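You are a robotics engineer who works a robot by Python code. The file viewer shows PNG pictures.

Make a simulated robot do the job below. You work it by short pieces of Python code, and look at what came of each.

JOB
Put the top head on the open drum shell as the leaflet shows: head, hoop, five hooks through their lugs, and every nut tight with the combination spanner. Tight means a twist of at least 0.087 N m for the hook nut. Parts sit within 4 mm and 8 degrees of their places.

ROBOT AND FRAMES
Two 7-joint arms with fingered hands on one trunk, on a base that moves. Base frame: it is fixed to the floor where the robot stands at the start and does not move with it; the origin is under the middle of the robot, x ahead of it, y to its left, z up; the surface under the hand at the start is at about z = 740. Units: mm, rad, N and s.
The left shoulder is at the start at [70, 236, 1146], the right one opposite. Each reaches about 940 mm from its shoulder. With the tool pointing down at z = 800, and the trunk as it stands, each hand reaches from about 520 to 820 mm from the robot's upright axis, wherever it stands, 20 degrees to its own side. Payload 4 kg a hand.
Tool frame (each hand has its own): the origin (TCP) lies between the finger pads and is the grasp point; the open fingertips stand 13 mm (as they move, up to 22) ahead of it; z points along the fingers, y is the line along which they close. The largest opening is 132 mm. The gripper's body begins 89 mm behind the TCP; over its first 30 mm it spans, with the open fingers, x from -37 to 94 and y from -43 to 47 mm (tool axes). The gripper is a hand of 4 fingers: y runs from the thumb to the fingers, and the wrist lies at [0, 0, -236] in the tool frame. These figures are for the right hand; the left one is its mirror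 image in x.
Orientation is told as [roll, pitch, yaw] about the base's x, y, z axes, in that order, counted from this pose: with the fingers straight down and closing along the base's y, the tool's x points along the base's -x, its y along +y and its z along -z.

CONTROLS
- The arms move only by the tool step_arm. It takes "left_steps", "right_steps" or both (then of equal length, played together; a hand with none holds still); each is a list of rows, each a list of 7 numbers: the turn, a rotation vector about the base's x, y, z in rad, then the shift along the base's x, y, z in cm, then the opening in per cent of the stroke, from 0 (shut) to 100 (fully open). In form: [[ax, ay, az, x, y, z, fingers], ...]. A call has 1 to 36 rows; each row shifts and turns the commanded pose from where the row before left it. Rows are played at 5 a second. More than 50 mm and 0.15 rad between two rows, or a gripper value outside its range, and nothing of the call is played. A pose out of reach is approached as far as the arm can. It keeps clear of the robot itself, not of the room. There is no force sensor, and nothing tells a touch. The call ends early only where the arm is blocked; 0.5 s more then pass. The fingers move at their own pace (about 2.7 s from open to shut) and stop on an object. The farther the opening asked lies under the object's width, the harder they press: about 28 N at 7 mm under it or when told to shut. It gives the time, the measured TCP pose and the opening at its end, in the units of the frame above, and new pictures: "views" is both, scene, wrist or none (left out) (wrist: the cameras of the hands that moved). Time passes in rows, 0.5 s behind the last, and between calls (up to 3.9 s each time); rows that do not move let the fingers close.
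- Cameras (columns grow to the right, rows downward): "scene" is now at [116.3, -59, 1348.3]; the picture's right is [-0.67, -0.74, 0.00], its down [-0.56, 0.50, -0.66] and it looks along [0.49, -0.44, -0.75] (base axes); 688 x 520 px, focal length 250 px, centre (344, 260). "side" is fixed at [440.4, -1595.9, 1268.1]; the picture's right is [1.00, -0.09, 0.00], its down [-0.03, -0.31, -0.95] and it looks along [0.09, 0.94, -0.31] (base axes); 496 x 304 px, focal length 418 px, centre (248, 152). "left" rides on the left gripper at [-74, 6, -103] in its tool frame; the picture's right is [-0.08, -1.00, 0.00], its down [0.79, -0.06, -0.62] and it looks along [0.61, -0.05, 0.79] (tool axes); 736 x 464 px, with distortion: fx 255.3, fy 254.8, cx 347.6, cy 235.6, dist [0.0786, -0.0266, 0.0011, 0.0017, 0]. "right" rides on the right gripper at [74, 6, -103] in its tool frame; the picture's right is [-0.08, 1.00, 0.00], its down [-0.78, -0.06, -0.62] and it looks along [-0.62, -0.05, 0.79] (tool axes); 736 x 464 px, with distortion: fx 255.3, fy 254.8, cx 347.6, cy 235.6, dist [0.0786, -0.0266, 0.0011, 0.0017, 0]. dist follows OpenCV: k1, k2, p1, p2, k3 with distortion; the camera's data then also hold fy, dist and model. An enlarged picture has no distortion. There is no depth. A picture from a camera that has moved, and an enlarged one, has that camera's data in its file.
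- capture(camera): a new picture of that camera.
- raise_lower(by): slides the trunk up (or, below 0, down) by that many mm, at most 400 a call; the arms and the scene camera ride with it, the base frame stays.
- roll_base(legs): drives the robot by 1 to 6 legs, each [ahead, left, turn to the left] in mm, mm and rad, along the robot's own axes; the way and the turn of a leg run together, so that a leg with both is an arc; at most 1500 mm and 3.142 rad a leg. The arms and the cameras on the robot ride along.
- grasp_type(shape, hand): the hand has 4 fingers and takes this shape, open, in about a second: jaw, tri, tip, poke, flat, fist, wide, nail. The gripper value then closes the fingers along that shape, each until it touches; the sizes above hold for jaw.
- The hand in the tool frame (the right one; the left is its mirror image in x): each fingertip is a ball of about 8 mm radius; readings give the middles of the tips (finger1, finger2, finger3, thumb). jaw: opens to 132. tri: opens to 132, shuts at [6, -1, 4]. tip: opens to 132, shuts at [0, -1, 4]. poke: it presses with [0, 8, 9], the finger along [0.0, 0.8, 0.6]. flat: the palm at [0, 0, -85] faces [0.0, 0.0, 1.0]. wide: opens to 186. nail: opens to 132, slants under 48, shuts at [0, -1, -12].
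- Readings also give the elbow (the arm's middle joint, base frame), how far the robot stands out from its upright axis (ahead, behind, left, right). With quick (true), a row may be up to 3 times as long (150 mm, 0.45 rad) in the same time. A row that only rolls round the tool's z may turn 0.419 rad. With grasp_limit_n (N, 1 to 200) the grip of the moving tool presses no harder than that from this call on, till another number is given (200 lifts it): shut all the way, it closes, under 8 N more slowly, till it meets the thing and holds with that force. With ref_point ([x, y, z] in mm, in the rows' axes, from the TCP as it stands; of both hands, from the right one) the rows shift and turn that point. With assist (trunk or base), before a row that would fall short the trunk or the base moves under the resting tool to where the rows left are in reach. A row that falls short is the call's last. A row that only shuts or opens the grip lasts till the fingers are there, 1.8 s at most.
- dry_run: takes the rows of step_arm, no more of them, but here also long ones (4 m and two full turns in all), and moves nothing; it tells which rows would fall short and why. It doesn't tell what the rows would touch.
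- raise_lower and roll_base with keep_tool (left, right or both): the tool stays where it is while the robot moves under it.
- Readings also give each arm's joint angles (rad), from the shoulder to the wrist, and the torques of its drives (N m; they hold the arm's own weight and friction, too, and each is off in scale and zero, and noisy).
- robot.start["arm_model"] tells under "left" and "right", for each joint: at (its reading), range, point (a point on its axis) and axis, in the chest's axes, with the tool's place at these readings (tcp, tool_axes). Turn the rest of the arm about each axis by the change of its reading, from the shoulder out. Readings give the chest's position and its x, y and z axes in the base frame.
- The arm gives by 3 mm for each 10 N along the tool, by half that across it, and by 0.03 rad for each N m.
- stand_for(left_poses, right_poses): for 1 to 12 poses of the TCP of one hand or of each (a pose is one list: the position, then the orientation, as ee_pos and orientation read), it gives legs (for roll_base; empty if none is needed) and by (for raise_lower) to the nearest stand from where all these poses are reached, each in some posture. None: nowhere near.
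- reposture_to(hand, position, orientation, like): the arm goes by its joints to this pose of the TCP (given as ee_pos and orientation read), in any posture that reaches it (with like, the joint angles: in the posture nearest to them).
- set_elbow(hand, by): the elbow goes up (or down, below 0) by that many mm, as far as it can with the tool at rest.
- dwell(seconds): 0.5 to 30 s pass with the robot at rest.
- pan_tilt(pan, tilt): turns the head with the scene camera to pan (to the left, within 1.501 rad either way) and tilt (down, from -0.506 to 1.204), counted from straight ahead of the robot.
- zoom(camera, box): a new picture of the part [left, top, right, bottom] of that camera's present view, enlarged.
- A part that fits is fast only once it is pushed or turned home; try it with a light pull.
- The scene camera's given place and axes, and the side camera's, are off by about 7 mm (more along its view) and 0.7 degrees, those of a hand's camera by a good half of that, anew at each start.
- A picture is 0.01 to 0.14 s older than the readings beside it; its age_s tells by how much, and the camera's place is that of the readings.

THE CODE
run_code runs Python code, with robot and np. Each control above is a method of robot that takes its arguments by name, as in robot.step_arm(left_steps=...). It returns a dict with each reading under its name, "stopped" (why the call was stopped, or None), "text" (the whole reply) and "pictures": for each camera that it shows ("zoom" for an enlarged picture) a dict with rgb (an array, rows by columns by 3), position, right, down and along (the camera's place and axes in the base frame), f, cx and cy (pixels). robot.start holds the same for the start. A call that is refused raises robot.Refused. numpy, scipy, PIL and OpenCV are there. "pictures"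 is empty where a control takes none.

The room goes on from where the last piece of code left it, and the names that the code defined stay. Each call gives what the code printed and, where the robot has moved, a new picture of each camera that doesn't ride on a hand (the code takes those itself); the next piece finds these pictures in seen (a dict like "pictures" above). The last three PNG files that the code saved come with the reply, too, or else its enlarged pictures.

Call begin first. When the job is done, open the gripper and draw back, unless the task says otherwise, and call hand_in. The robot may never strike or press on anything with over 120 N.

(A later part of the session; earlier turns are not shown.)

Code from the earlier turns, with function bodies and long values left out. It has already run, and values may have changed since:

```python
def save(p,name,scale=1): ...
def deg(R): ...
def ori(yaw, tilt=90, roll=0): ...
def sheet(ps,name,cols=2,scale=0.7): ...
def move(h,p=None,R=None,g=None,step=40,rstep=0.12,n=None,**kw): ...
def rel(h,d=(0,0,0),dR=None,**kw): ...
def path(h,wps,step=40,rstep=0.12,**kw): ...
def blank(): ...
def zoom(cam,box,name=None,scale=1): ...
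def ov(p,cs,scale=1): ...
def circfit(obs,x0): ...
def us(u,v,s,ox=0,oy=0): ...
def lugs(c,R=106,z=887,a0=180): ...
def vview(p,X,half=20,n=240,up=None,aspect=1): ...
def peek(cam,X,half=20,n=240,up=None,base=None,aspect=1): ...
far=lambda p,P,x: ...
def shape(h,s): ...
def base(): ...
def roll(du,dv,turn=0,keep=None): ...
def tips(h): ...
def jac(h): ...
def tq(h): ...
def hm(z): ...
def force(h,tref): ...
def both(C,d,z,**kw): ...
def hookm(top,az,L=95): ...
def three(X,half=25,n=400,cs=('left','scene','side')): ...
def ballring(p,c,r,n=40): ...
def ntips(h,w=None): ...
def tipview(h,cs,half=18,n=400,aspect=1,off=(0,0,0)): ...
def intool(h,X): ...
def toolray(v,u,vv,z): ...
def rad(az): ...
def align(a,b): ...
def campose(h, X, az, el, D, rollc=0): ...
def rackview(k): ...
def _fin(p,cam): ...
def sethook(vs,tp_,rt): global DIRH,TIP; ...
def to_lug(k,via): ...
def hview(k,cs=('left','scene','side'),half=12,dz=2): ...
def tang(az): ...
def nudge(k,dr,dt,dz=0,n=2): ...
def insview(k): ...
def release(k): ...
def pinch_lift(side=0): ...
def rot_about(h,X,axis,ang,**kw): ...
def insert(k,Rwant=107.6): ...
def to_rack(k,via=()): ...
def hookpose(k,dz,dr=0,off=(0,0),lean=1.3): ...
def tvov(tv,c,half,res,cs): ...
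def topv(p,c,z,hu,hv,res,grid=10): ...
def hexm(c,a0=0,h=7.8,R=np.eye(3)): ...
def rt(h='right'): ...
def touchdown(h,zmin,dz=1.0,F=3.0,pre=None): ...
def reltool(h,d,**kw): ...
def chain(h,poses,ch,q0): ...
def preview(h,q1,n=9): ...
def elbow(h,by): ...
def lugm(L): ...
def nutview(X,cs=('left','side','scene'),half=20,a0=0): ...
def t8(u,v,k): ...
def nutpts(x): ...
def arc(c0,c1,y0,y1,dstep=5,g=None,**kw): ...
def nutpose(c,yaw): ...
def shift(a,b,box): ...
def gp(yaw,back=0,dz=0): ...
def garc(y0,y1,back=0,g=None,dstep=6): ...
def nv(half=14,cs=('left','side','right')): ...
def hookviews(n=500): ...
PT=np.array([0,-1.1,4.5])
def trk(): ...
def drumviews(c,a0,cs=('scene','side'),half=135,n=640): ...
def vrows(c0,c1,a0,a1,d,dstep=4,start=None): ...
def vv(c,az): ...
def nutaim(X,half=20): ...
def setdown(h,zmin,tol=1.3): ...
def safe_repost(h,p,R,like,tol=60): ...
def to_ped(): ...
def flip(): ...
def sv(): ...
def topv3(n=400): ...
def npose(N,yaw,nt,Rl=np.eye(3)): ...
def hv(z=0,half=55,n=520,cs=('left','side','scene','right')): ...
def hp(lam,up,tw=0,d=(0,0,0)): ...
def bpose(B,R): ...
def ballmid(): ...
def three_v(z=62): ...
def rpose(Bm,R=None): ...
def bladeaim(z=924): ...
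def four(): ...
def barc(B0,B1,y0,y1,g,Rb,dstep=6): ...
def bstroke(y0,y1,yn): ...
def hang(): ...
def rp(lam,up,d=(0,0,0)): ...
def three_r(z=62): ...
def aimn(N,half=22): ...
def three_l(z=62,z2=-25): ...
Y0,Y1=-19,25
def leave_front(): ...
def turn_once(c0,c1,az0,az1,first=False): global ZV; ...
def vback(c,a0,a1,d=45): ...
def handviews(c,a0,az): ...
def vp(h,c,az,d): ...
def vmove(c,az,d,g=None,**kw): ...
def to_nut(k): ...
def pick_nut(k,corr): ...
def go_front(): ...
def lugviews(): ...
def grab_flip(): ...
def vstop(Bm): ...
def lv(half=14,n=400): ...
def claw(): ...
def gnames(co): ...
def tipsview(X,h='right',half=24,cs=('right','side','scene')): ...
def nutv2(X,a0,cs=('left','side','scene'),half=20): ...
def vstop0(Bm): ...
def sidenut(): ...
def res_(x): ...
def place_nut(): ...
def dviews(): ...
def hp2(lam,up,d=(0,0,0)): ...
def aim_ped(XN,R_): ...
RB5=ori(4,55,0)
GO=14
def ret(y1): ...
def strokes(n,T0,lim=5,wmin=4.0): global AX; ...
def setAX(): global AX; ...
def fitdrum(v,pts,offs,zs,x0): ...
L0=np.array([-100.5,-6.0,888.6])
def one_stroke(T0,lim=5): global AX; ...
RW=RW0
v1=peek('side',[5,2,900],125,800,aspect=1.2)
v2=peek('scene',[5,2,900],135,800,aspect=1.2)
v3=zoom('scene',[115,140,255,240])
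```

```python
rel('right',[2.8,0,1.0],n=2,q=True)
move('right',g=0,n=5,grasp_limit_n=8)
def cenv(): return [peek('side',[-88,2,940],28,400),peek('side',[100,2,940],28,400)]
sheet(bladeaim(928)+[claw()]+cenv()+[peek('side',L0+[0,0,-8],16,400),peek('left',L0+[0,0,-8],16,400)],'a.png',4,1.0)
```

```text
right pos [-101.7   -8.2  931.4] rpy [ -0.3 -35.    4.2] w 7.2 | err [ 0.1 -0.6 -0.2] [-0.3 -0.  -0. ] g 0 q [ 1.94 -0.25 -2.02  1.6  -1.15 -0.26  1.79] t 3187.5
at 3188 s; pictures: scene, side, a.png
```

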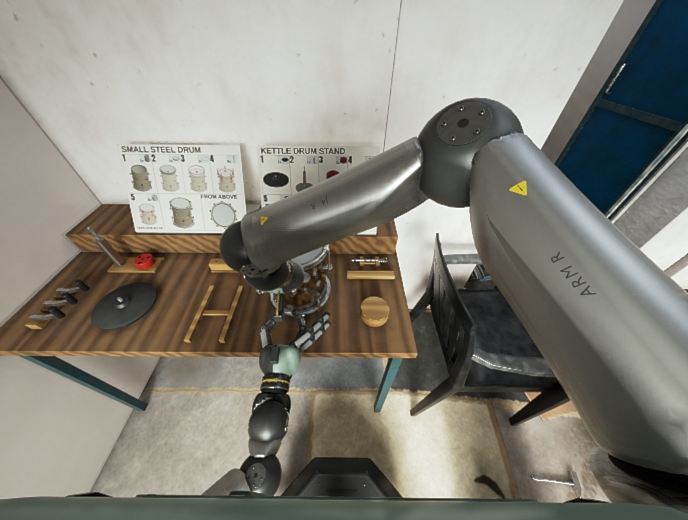

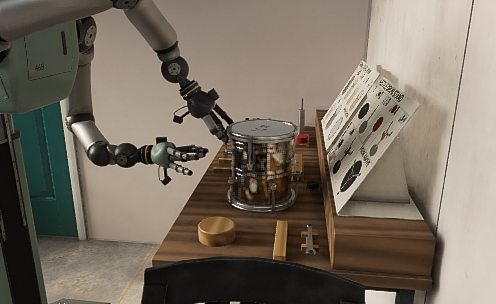

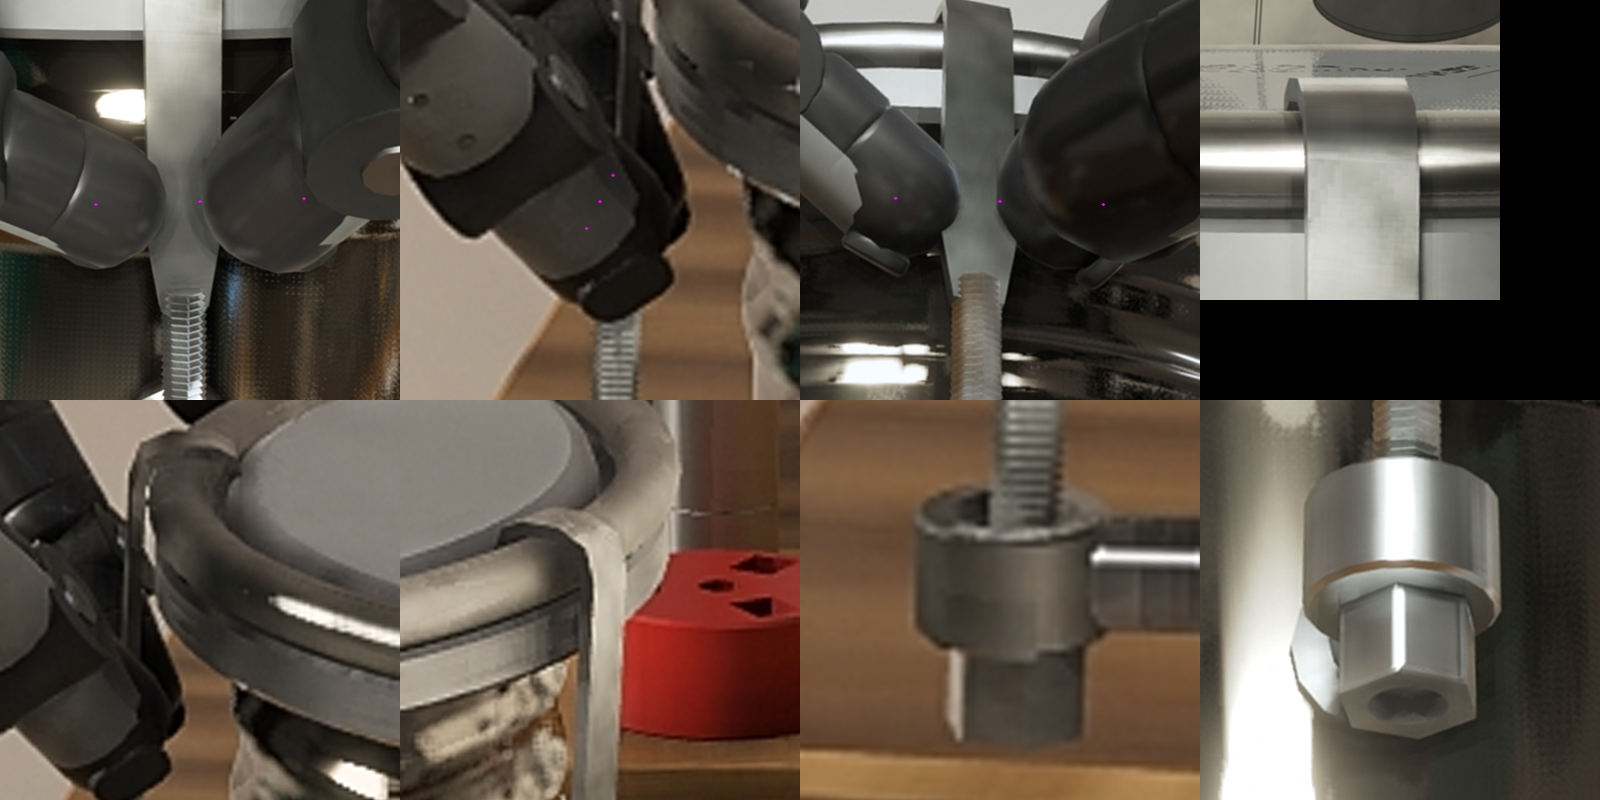

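```python
move('right',g=13,n=2,q=True); rel('right',[2.7,0.3,0.3],n=2,q=True); move('right',g=0,n=4,grasp_limit_n=10)
A_=[bladeaim(928)[0],claw()]+cenv()+[peek('side',L0+[0,0,-8],16,400)]
rel('right',[-3,0,0],n=3)
B_=[bladeaim(928)[0],claw()]+cenv()+[peek('side',L0+[0,0,-8],16,400)]
sheet(A_+B_,'a.png',5,0.98)
```

```text
right pos [-99.4  -8.3 930. ] rpy [ -0.3 -35.1   4.3] w 6.8 | err [-0.3 -1.  -1.9] [-0.3 -0.1  0.1] g 0 q [ 1.94 -0.25 -2.03  1.6  -1.15 -0.26  1.79] t 3191.9
right pos [-101.2   -9.8  930.8] rpy [ -0.3 -35.1   4.2] w 5.8 | err [ 0.9 -2.4 -1.1] [-0.3 -0.1  0. ] g 0 q [ 1.94 -0.25 -2.02  1.6  -1.16 -0.26  1.8 ] t 3193.0
at 3193 s; pictures: scene, side, a.png
```

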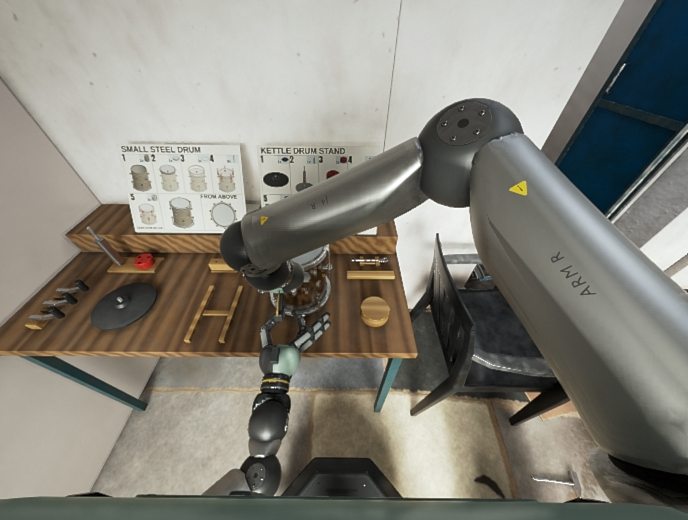

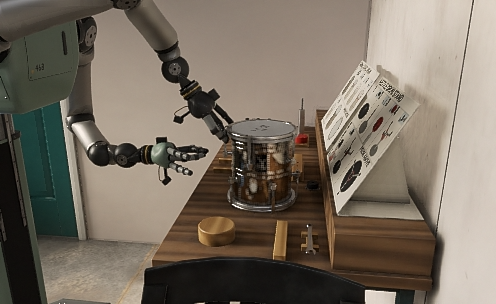

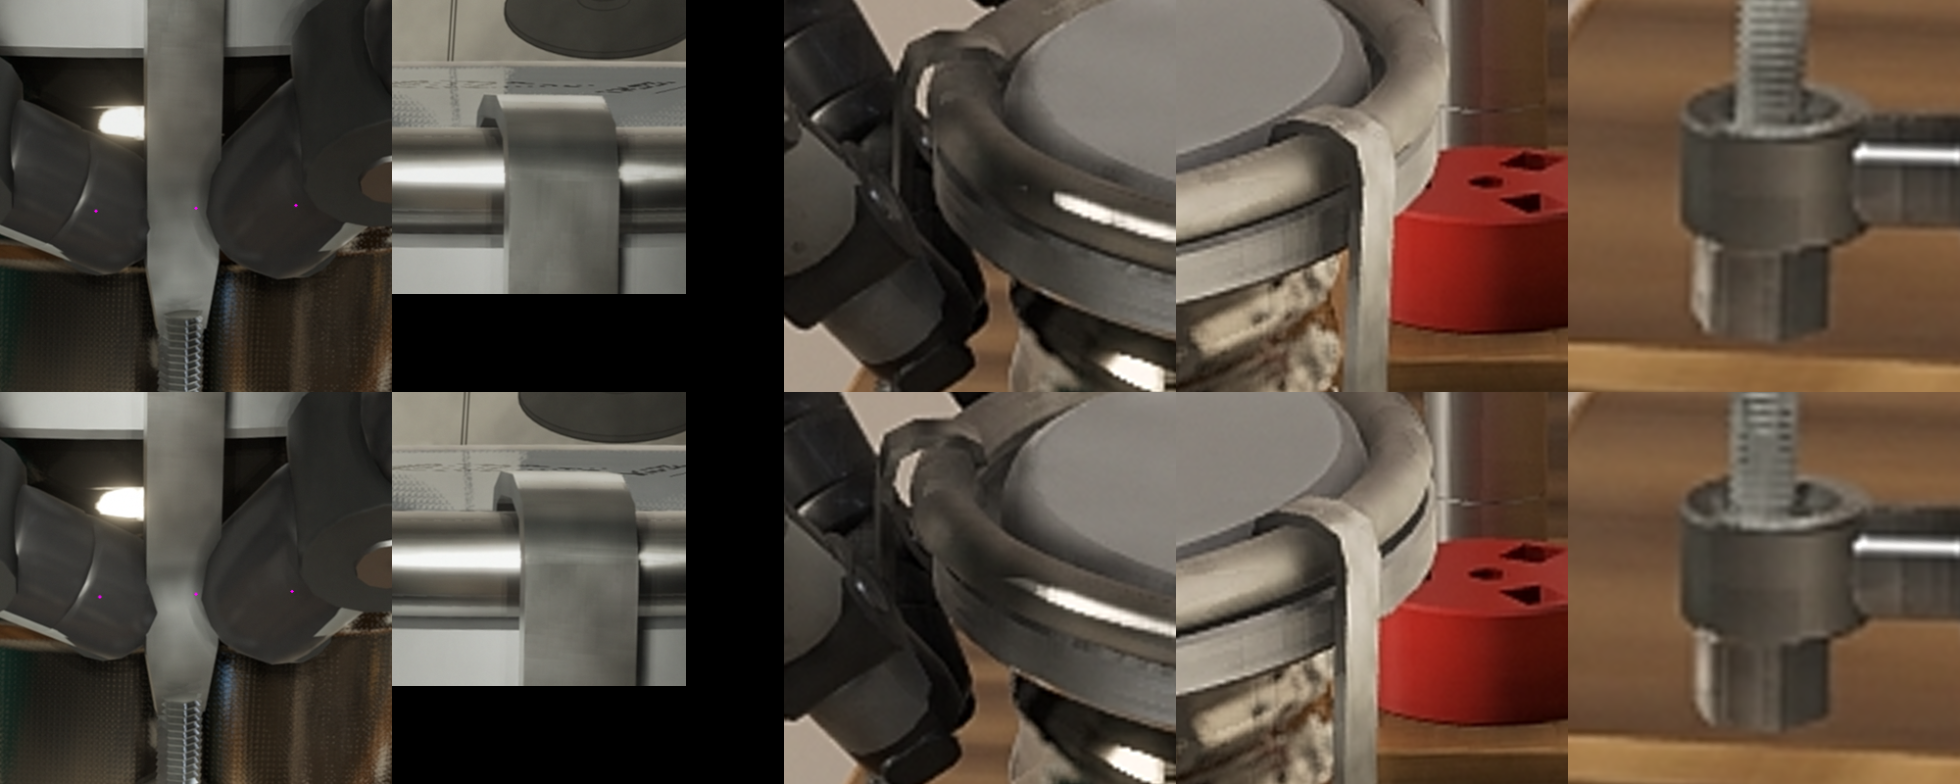

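```python
move('right',g=13,n=2,q=True); A_=[bladeaim(928)[0],claw()]+cenv()+[peek('side',L0+[0,0,-8],16,400)]
rel('right',[1.5,0.5,0],n=2,q=True); move('right',g=0,n=4,grasp_limit_n=10)
rel('right',[-3,0,0],n=3)
B_=[bladeaim(928)[0],claw()]+cenv()+[peek('side',L0+[0,0,-8],16,400)]
sheet(A_+B_,'a.png',5,0.98)
```

```text
right pos [-100.9   -7.2  931. ] rpy [ -0.4 -35.1   4.2] w 5.6 | err [-0.3 -0.4 -0.9] [-0.3 -0.1 -0. ] g 0 q [ 1.94 -0.26 -2.02  1.6  -1.15 -0.26  1.79] t 3197.2
right pos [-101.9   -9.   931.6] rpy [ -0.4 -35.2   4.1] w 5.4 | err [ 1.7 -2.1 -0.3] [-0.3 -0.3 -0.1] g 0 q [ 1.94 -0.26 -2.02  1.6  -1.16 -0.26  1.8 ] t 3198.2
at 3198 s; pictures: scene, side, a.png
```

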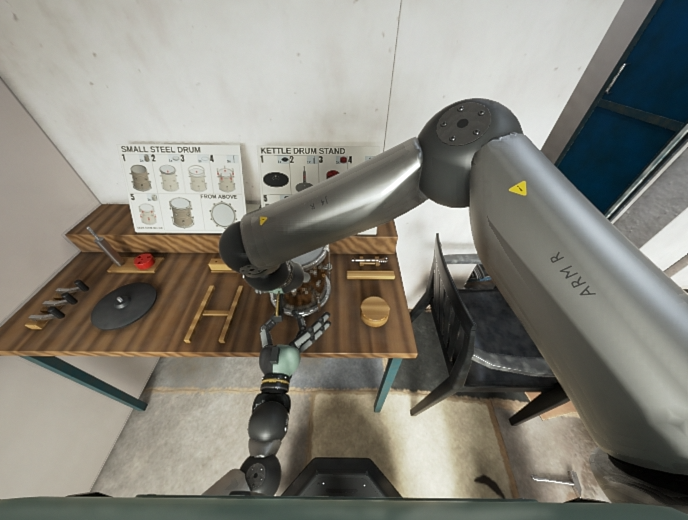

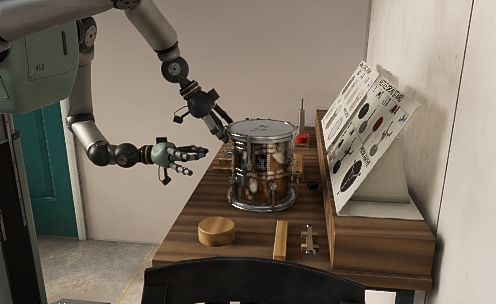

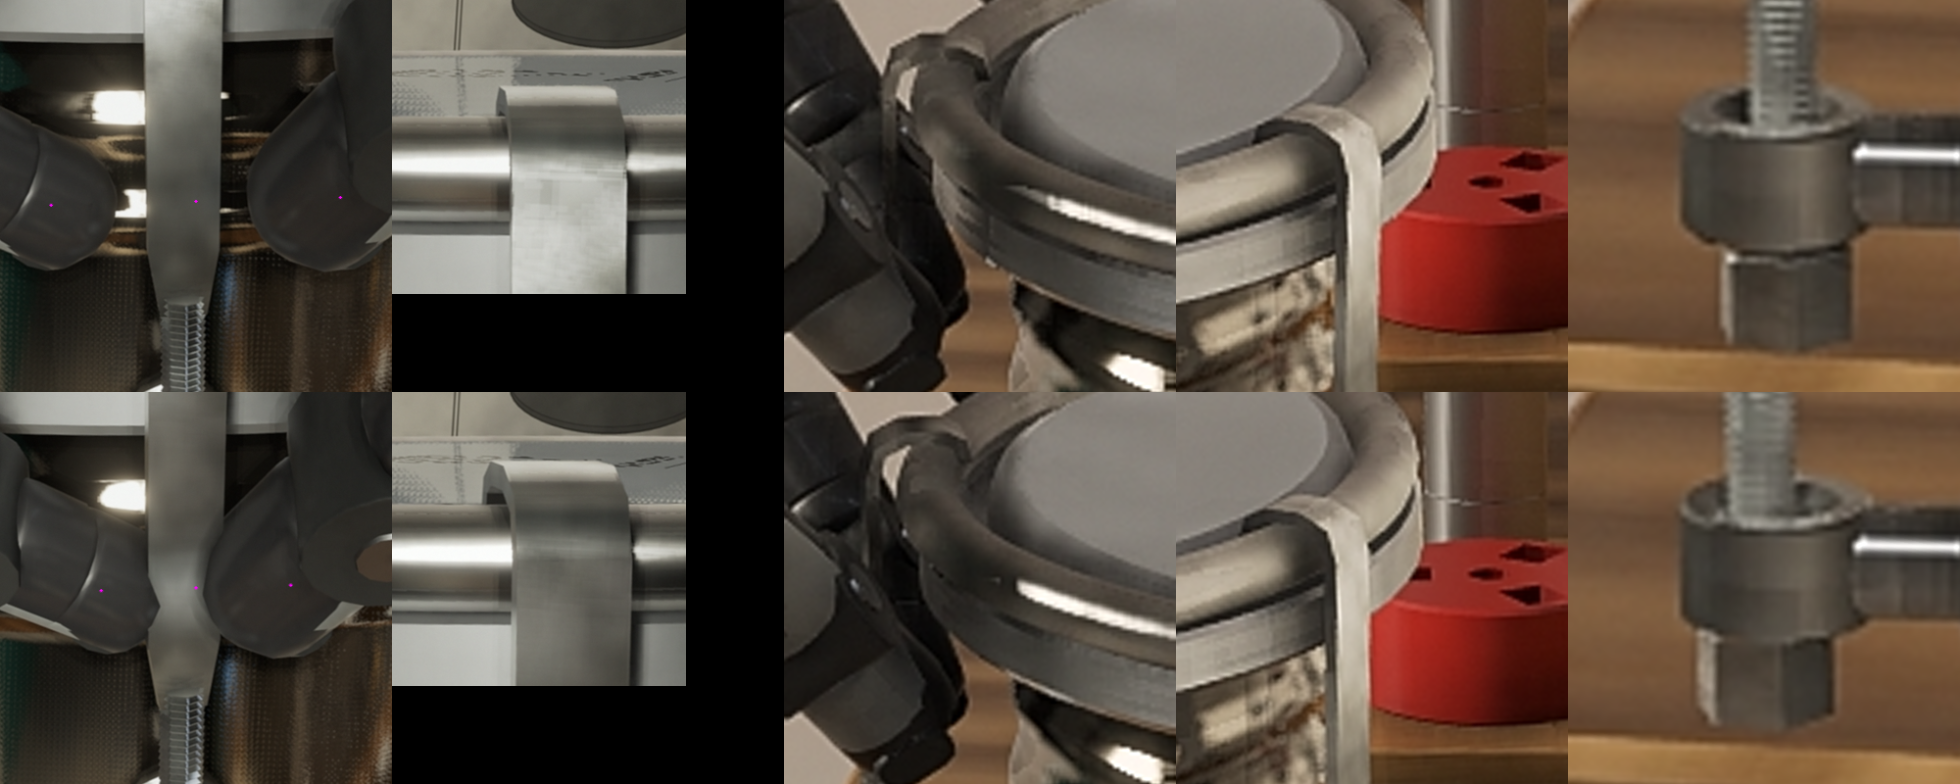

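```python
rel('right',[3,0,-1],n=3)
A_=[bladeaim(928)[0],claw()]+cenv()+[peek('side',L0+[0,0,-8],16,400)]
rel('right',[1.2,0,0],n=2)
B_=[bladeaim(928)[0],claw()]+cenv()+[peek('side',L0+[0,0,-8],16,400)]
sheet(A_+B_,'a.png',5,0.98)
```

```text
right pos [-101.4   -8.5  930.9] rpy [ -0.5 -35.1   4.2] w 5.8 | err [-0.9 -1.6 -0. ] [-0.4 -0.1 -0.1] g 0 q [ 1.93 -0.26 -2.02  1.6  -1.16 -0.26  1.79] t 3199.0
right pos [-98.5  -7.9 930.7] rpy [ -0.5 -35.1   4.2] w 4.6 | err [ 0.9 -1.  -0.2] [-0.4 -0.1 -0.1] g 0 q [ 1.93 -0.26 -2.02  1.59 -1.15 -0.26  1.78] t 3199.5
at 3200 s; pictures: scene, side, a.png
```

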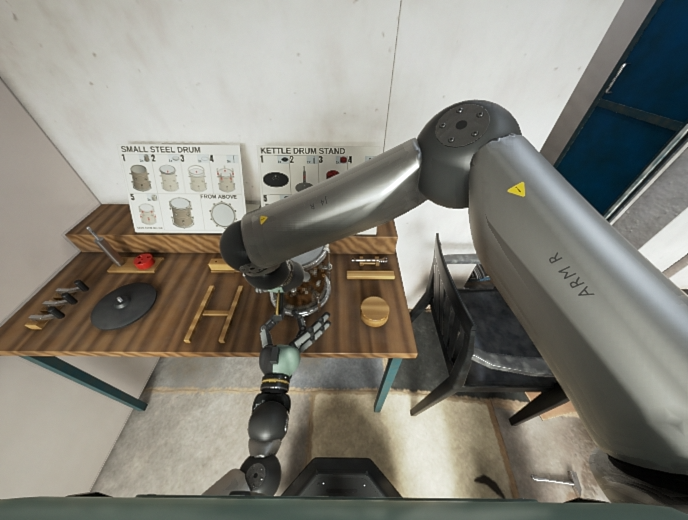

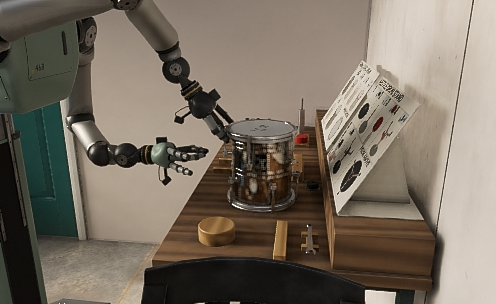

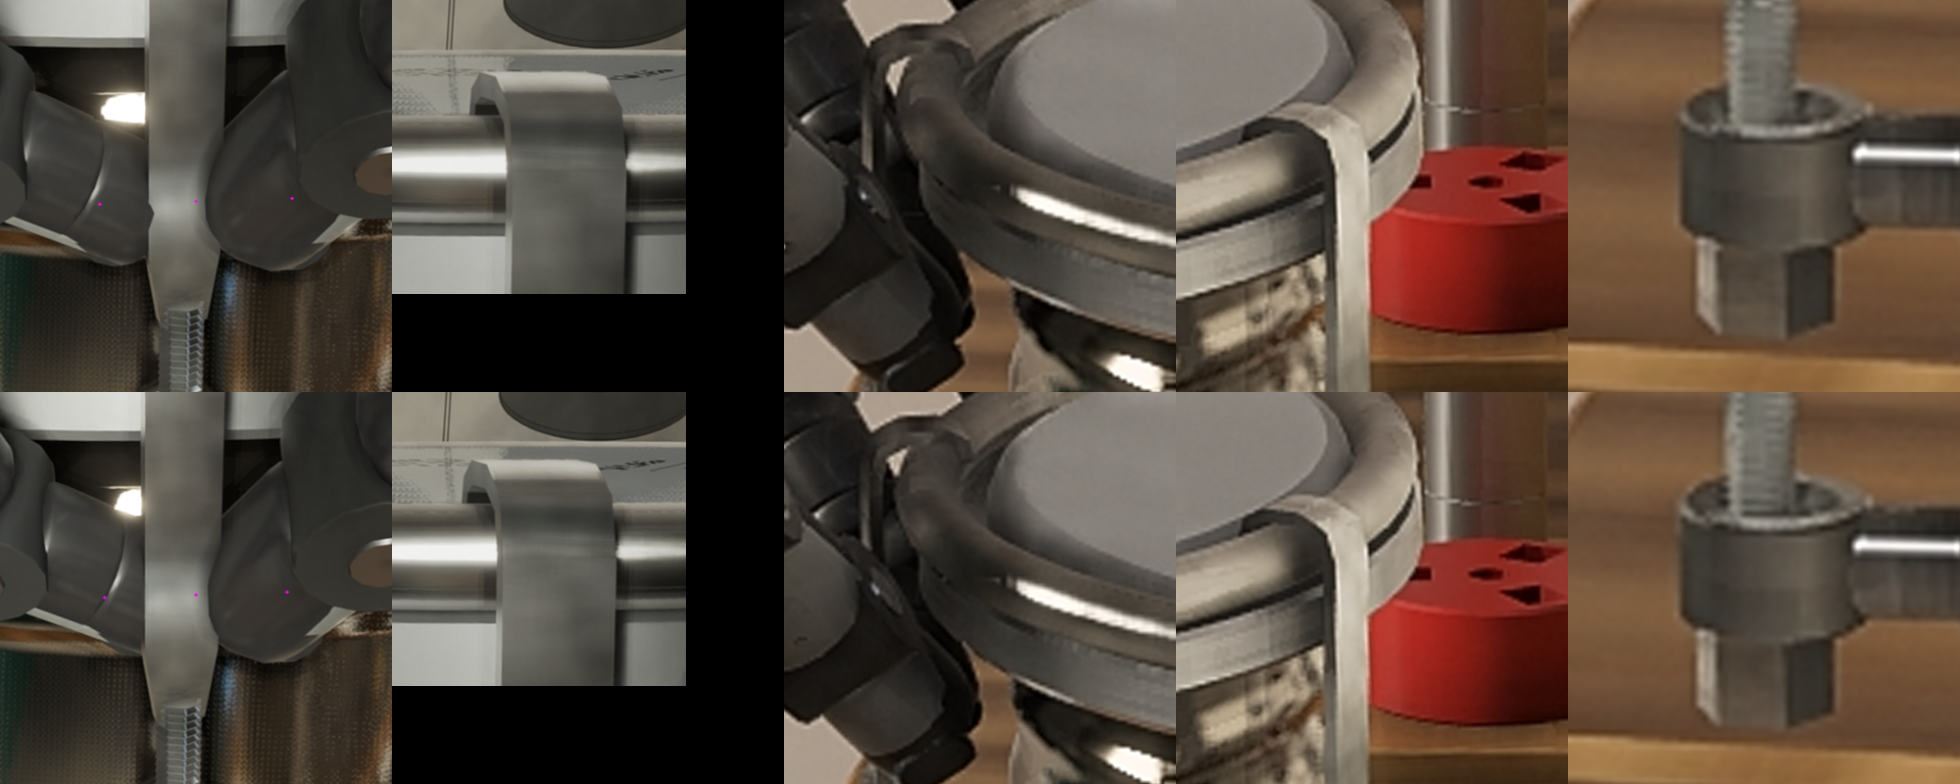

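```python
move('right',g=14,n=2,q=True); A_=[bladeaim(928)[0],claw()]+cenv()+[peek('side',L0+[0,0,-8],16,400)]
path('right',[(*rpose([-118,-9.5,936],RB5),14,3),(None,None,0,3)],q=True,grasp_limit_n=30)
path('right',[(*rpose([-114,-10,932],RB5),0,2),(*rpose([-110.5,-10,932],RB5),0,3)])
B_=[bladeaim(928)[0],claw()]+cenv()+[peek('side',L0+[0,0,-8],16,400)]
sheet(A_+B_,'a.png',5,0.98)
```

```text
right pos [-113.    -9.7  934.4] rpy [ -0.3 -35.1   4.2] w 0.0 | err [ 0.1 -0.5 -1.2] [-0.3 -0.1  0. ] g 0 q [ 1.96 -0.26 -2.01  1.64 -1.17 -0.26  1.83] t 3205.2
at 3205 s; pictures: scene, side, a.png
```

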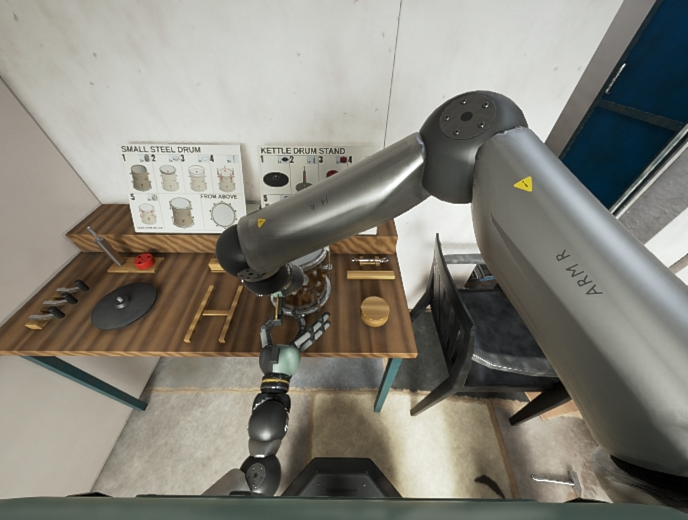

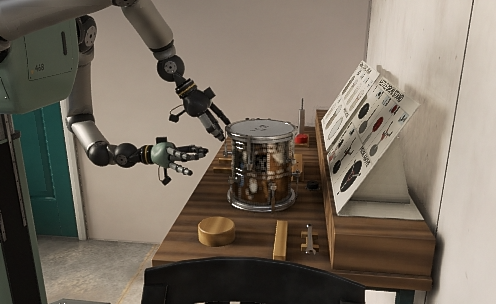

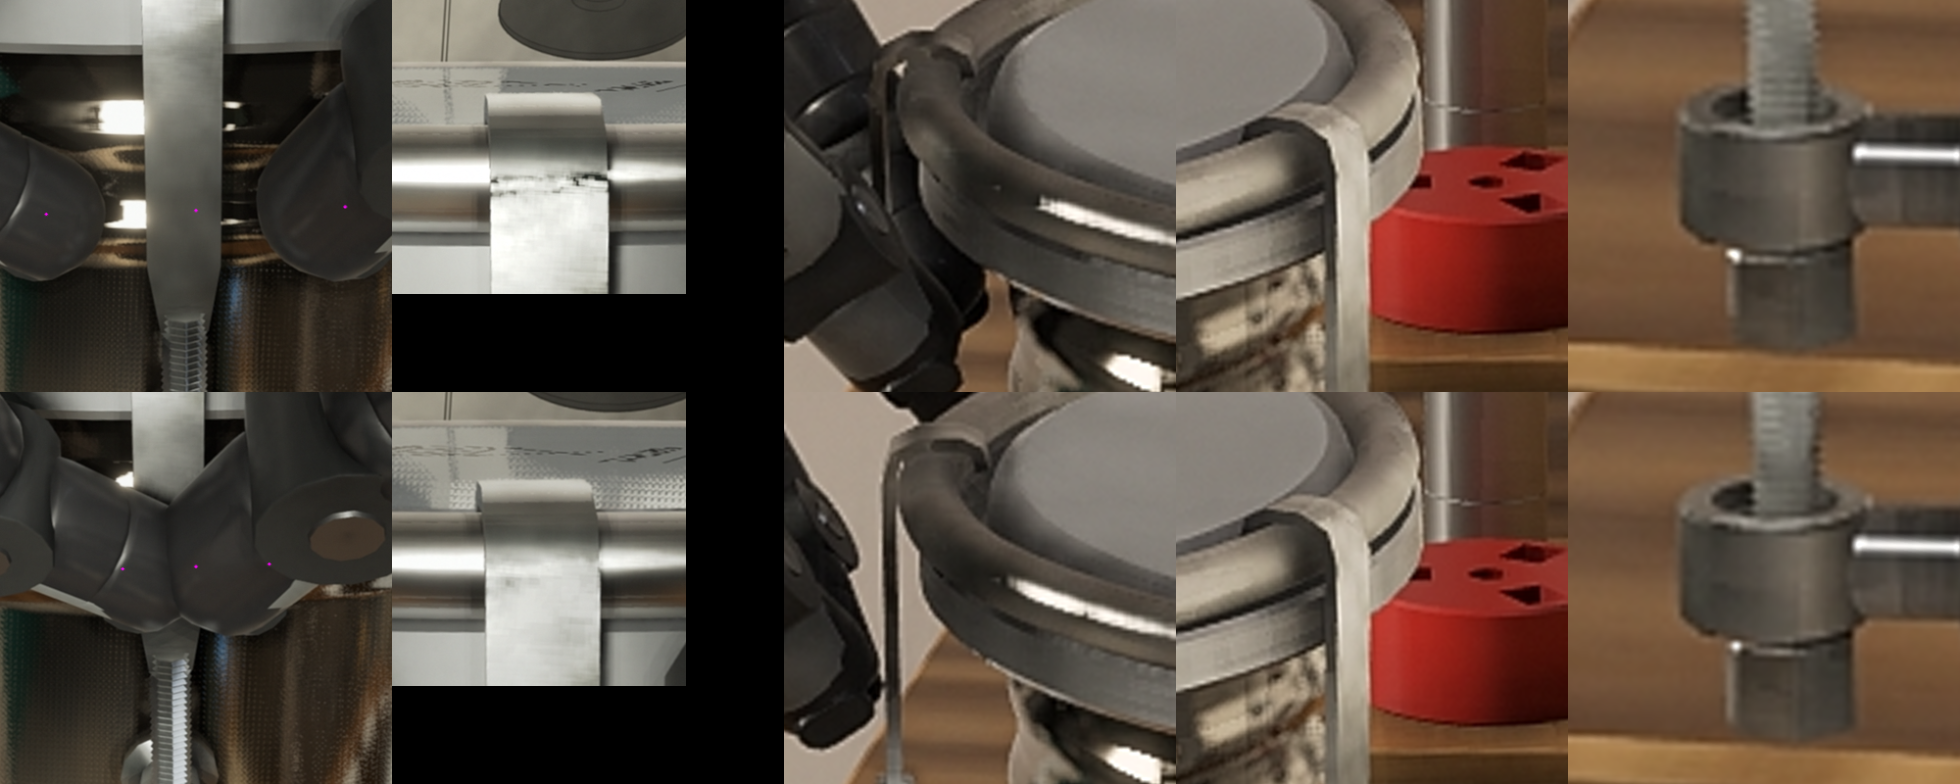

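```python
V_=[]
for d_ in (0.9,0.8):
    rel('right',[d_,0,0],n=2,q=True); V_+=[bladeaim(928)[0],claw()]+cenv()+[peek('side',L0+[0,0,-8],16,400)]
sheet(V_,'a.png',5,0.98)
```

```text
at 3207 s; pictures: scene, side, a.png
```

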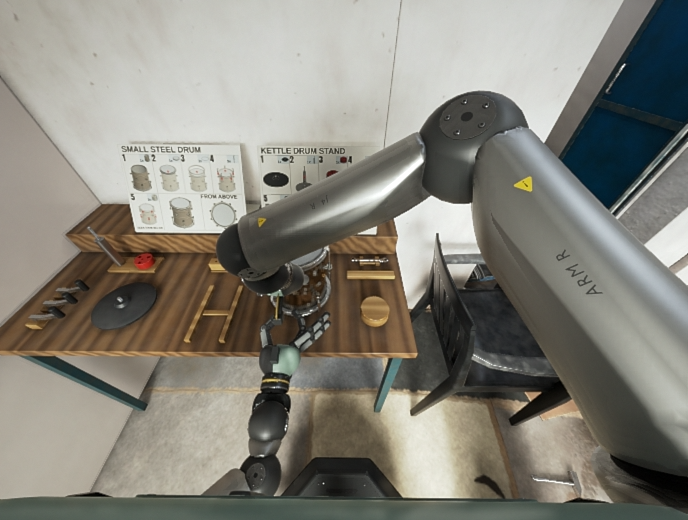

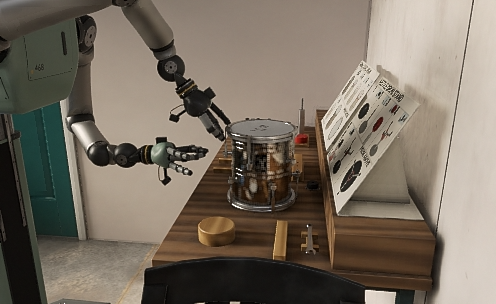

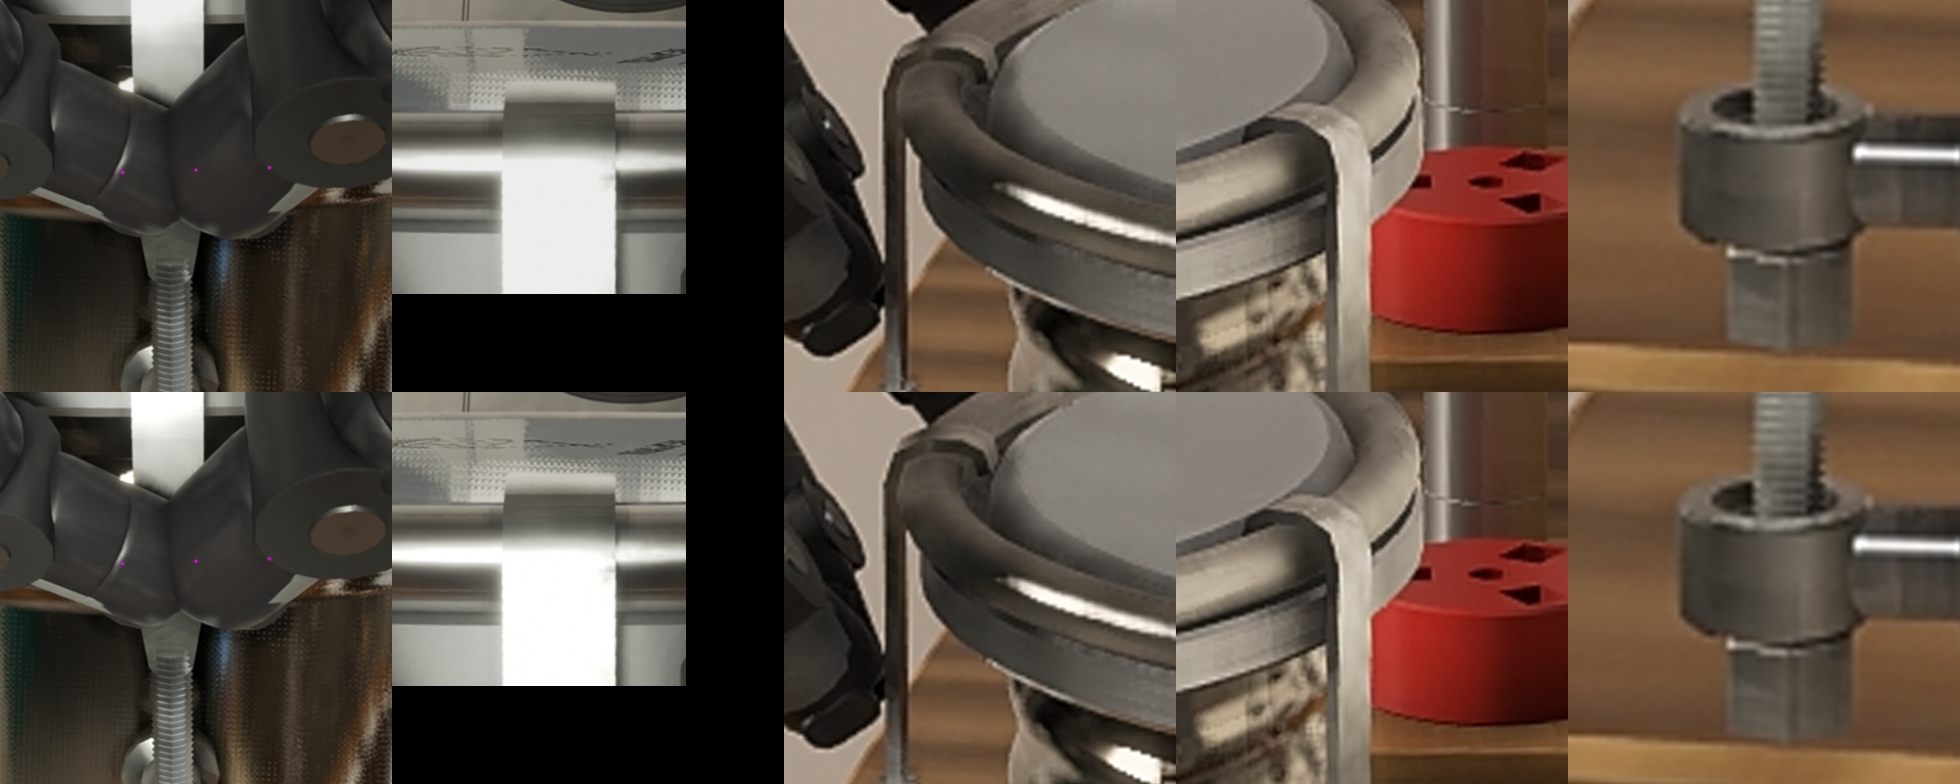

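```python
V_=[]
for d_ in (0.9,0.8):
    rel('right',[d_,0,0],n=2); V_+=[bladeaim(928)[0],claw()]+cenv()+[peek('side',L0+[0,0,-8],16,400)]
sheet(V_,'a.png',5,0.98)
```

```text
right pos [-112.9  -10.   936.3] rpy [ -0.5 -35.    4.3] w 0.0 | err [-2.4 -0.8  0.7] [-0.4  0.   0. ] g 0 q [ 1.96 -0.25 -2.01  1.64 -1.17 -0.26  1.83] t 3207.0
right pos [-111.5   -9.7  937.1] rpy [ -0.5 -35.    4.3] w 0.0 | err [-1.8 -0.5  1.5] [-0.4  0.   0. ] g 0 q [ 1.96 -0.25 -2.01  1.64 -1.17 -0.26  1.82] t 3207.8
at 3208 s; pictures: scene, side, a.png
```

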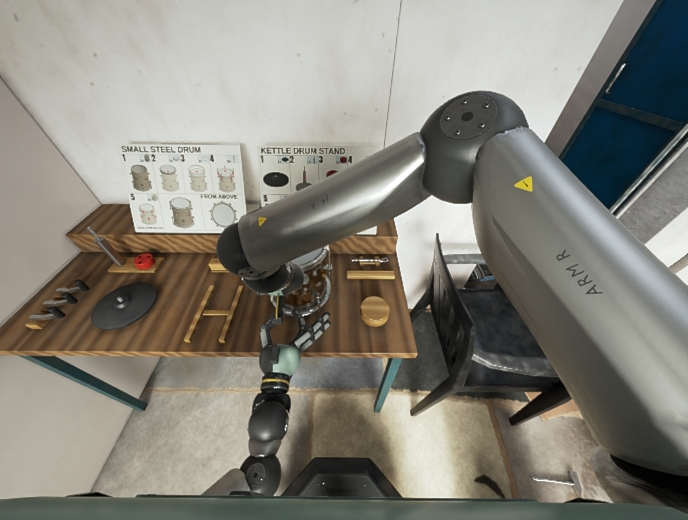

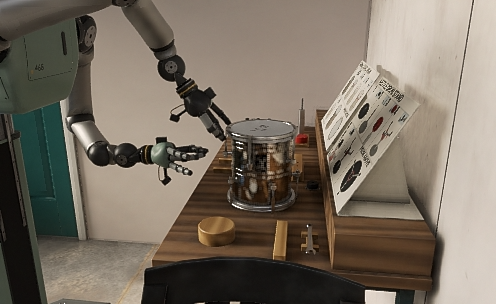

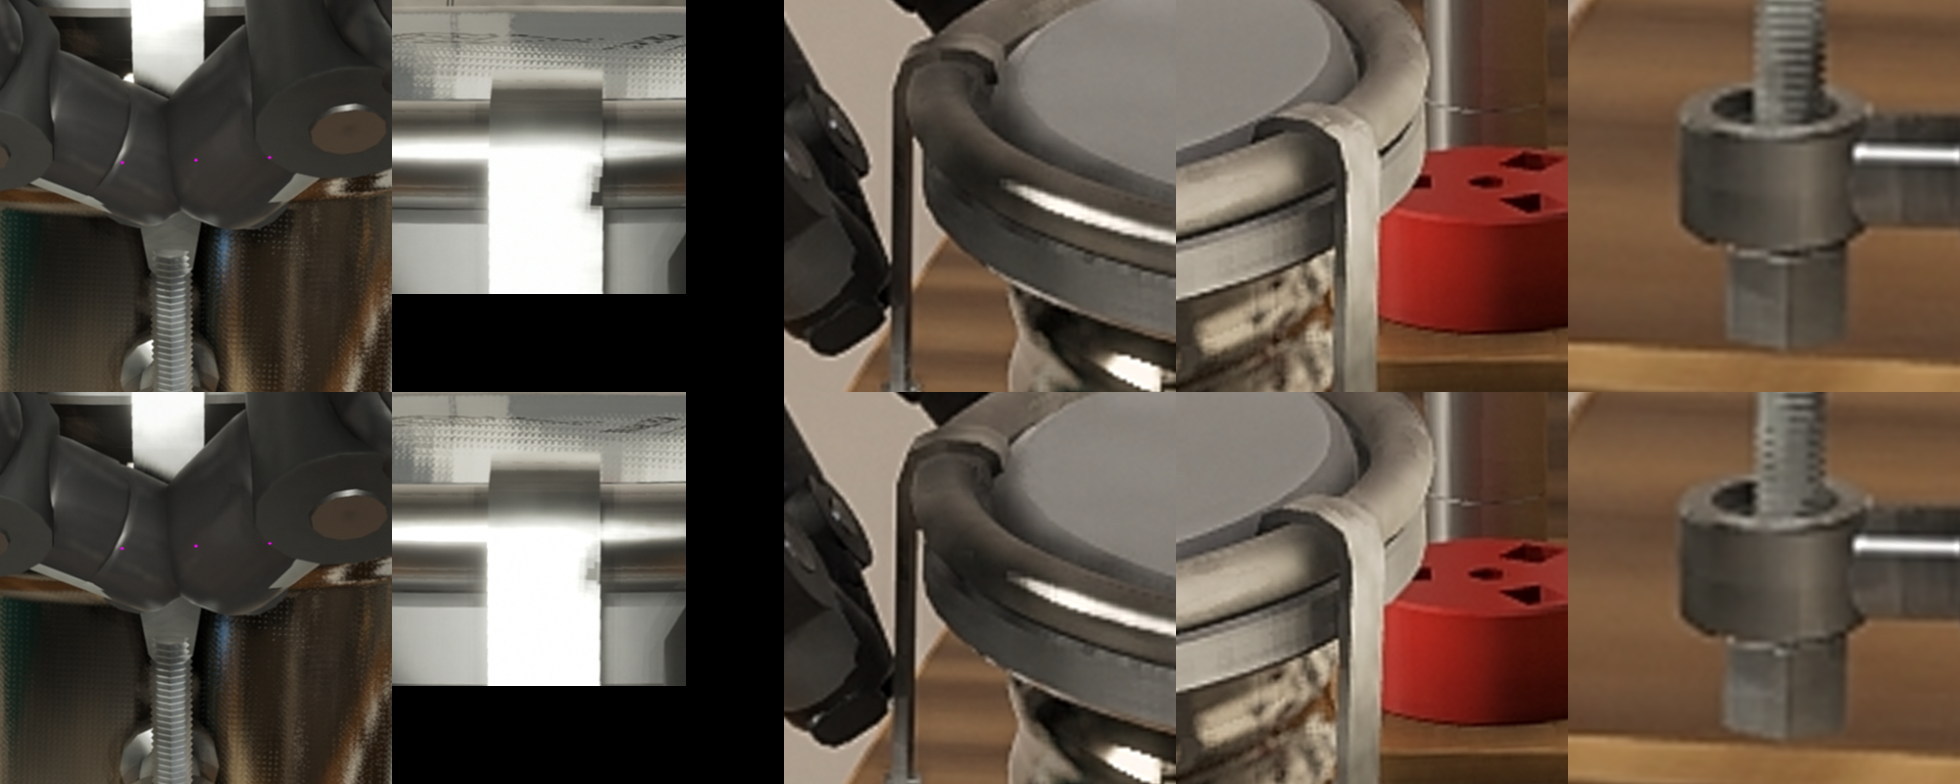

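```python
rel('right',[-0.5,0,0],n=1,q=True)
AX=np.array([L0[0]+1.5,L0[1]-0.5,871.5])
path('left',[(*gp(Y0,40),GO),(*gp(Y0,15),GO)],step=12)
sheet(hookviews(500)+[peek('left',L0+[0,0,-10],22,500),peek('side',L0+[-5,0,-10],22,500)],'a.png',5,0.78)
```

```text
left pos [-116.2   -3.3  869.5] rpy [-179.6   85.7  -18.4] w 19.5 | err [ 1.5 -1.9 -0.5] [-0.1 -0.3  0.2] g 14 q [-0.15  0.66 -0.74  1.95  0.56  0.06 -1.17] t 3210.6
at 3211 s; pictures: scene, side, a.png
```

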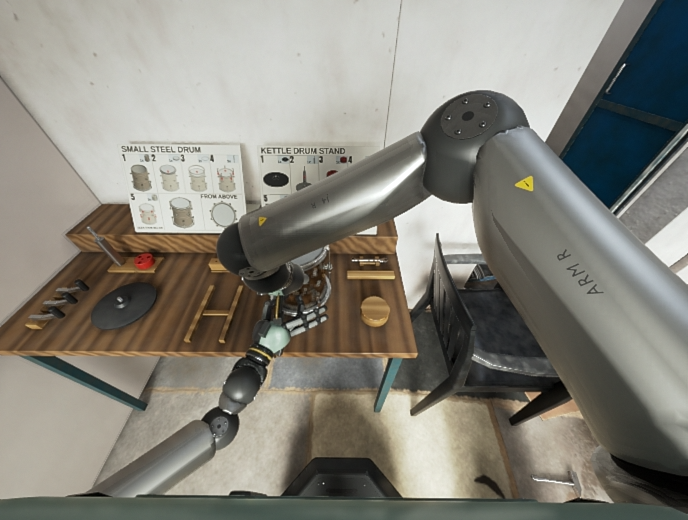

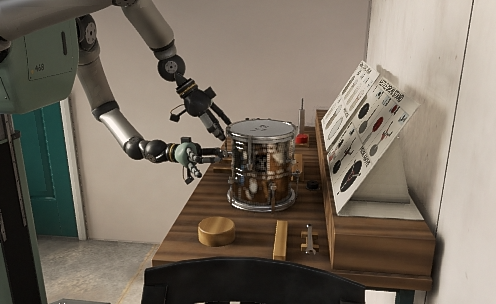

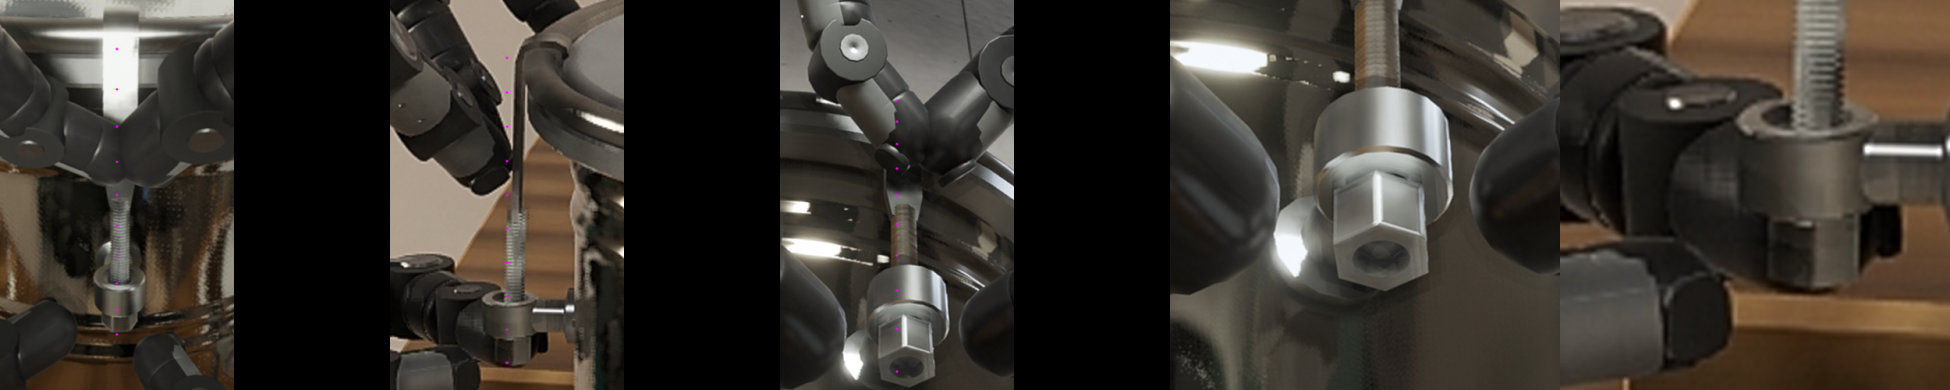

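```python
path('left',[(*gp(Y0,5),GO),(*gp(Y0),GO,2),(None,None,GO,1)],step=6,q=True)
T0=np.array([L0[0]-2.0,L0[1]-0.2,872.3])
def sv(): return [sidenut(),peek('left',L0+[1,0,-13],12,400),peek('right',L0+[4,0,72],12,400),peek('side',[-88,2,945],22,400)]
V_=sv()
strokes(5,T0,lim=4,wmin=2.5); V_+=sv()
sheet(V_,'a.png',4,1.0)
```

```text
w [6.1, 5.5, 4.0, 5.4, 4.7] zend [872.5, 872.5, 871.7, 872.1, 872.5] mean e [0.1 0.1 0.9] AX [-98.7  -6.3 875.6]
at 3247 s; pictures: scene, side, a.png
```

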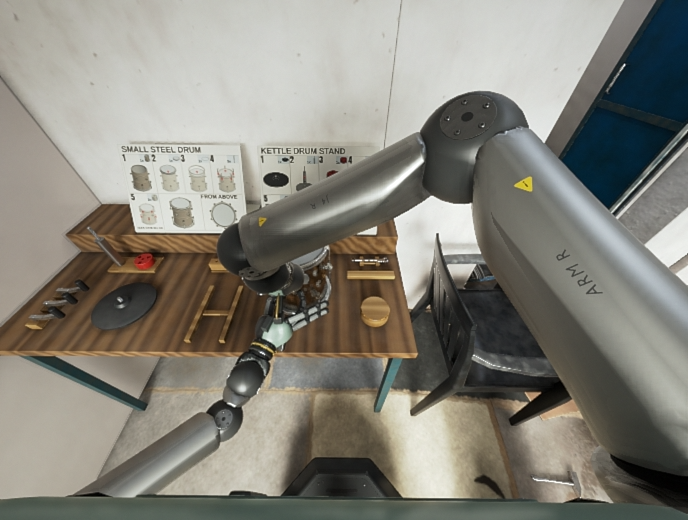

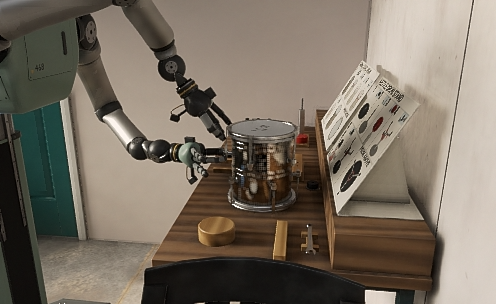

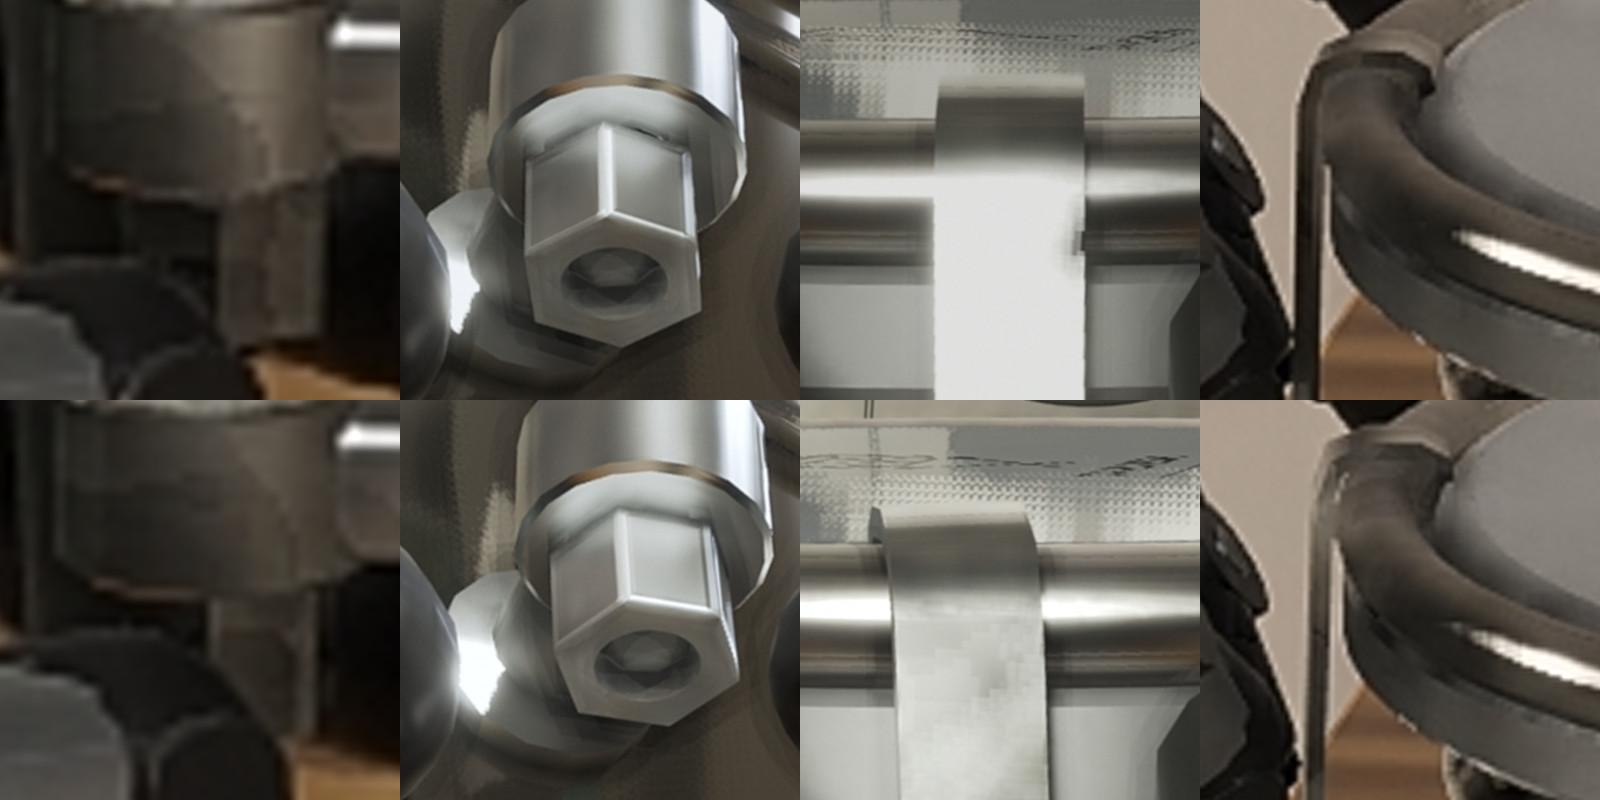

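```python
path('left',[(*gp(Y0,25),GO)],step=12,q=True)
path('right',[(*rpose([-125,-8,945],RB5),0),(*rpose([-125,-6,985],RB5),0),(*rpose([-55,-2.5,985],ori(4,65,0)),0),(*rpose([-55,-2.5,975],ori(4,65,0)),0)],step=20,rstep=0.08)
def cen2(): return [peek('side',[-88,2,945],22,400),peek('side',[100,2,945],22,400)]
V_=[peek('side',[-55,-2,965],22,400),peek('right',[-55,-2,965],22,400)]+cen2()
sheet(V_,'a.png',4,1.0)
```

```text
right pos [-56.7  -2.6 979.4] rpy [ -0.2 -25.    4. ] w 0.0 | err [ 0.2 -1.   0.4] [-0.2 -0.  -0. ] g 0 q [ 1.96 -0.23 -1.96  1.32 -1.16  0.05  1.51] t 3250.7
at 3251 s; pictures: scene, side, a.png
```

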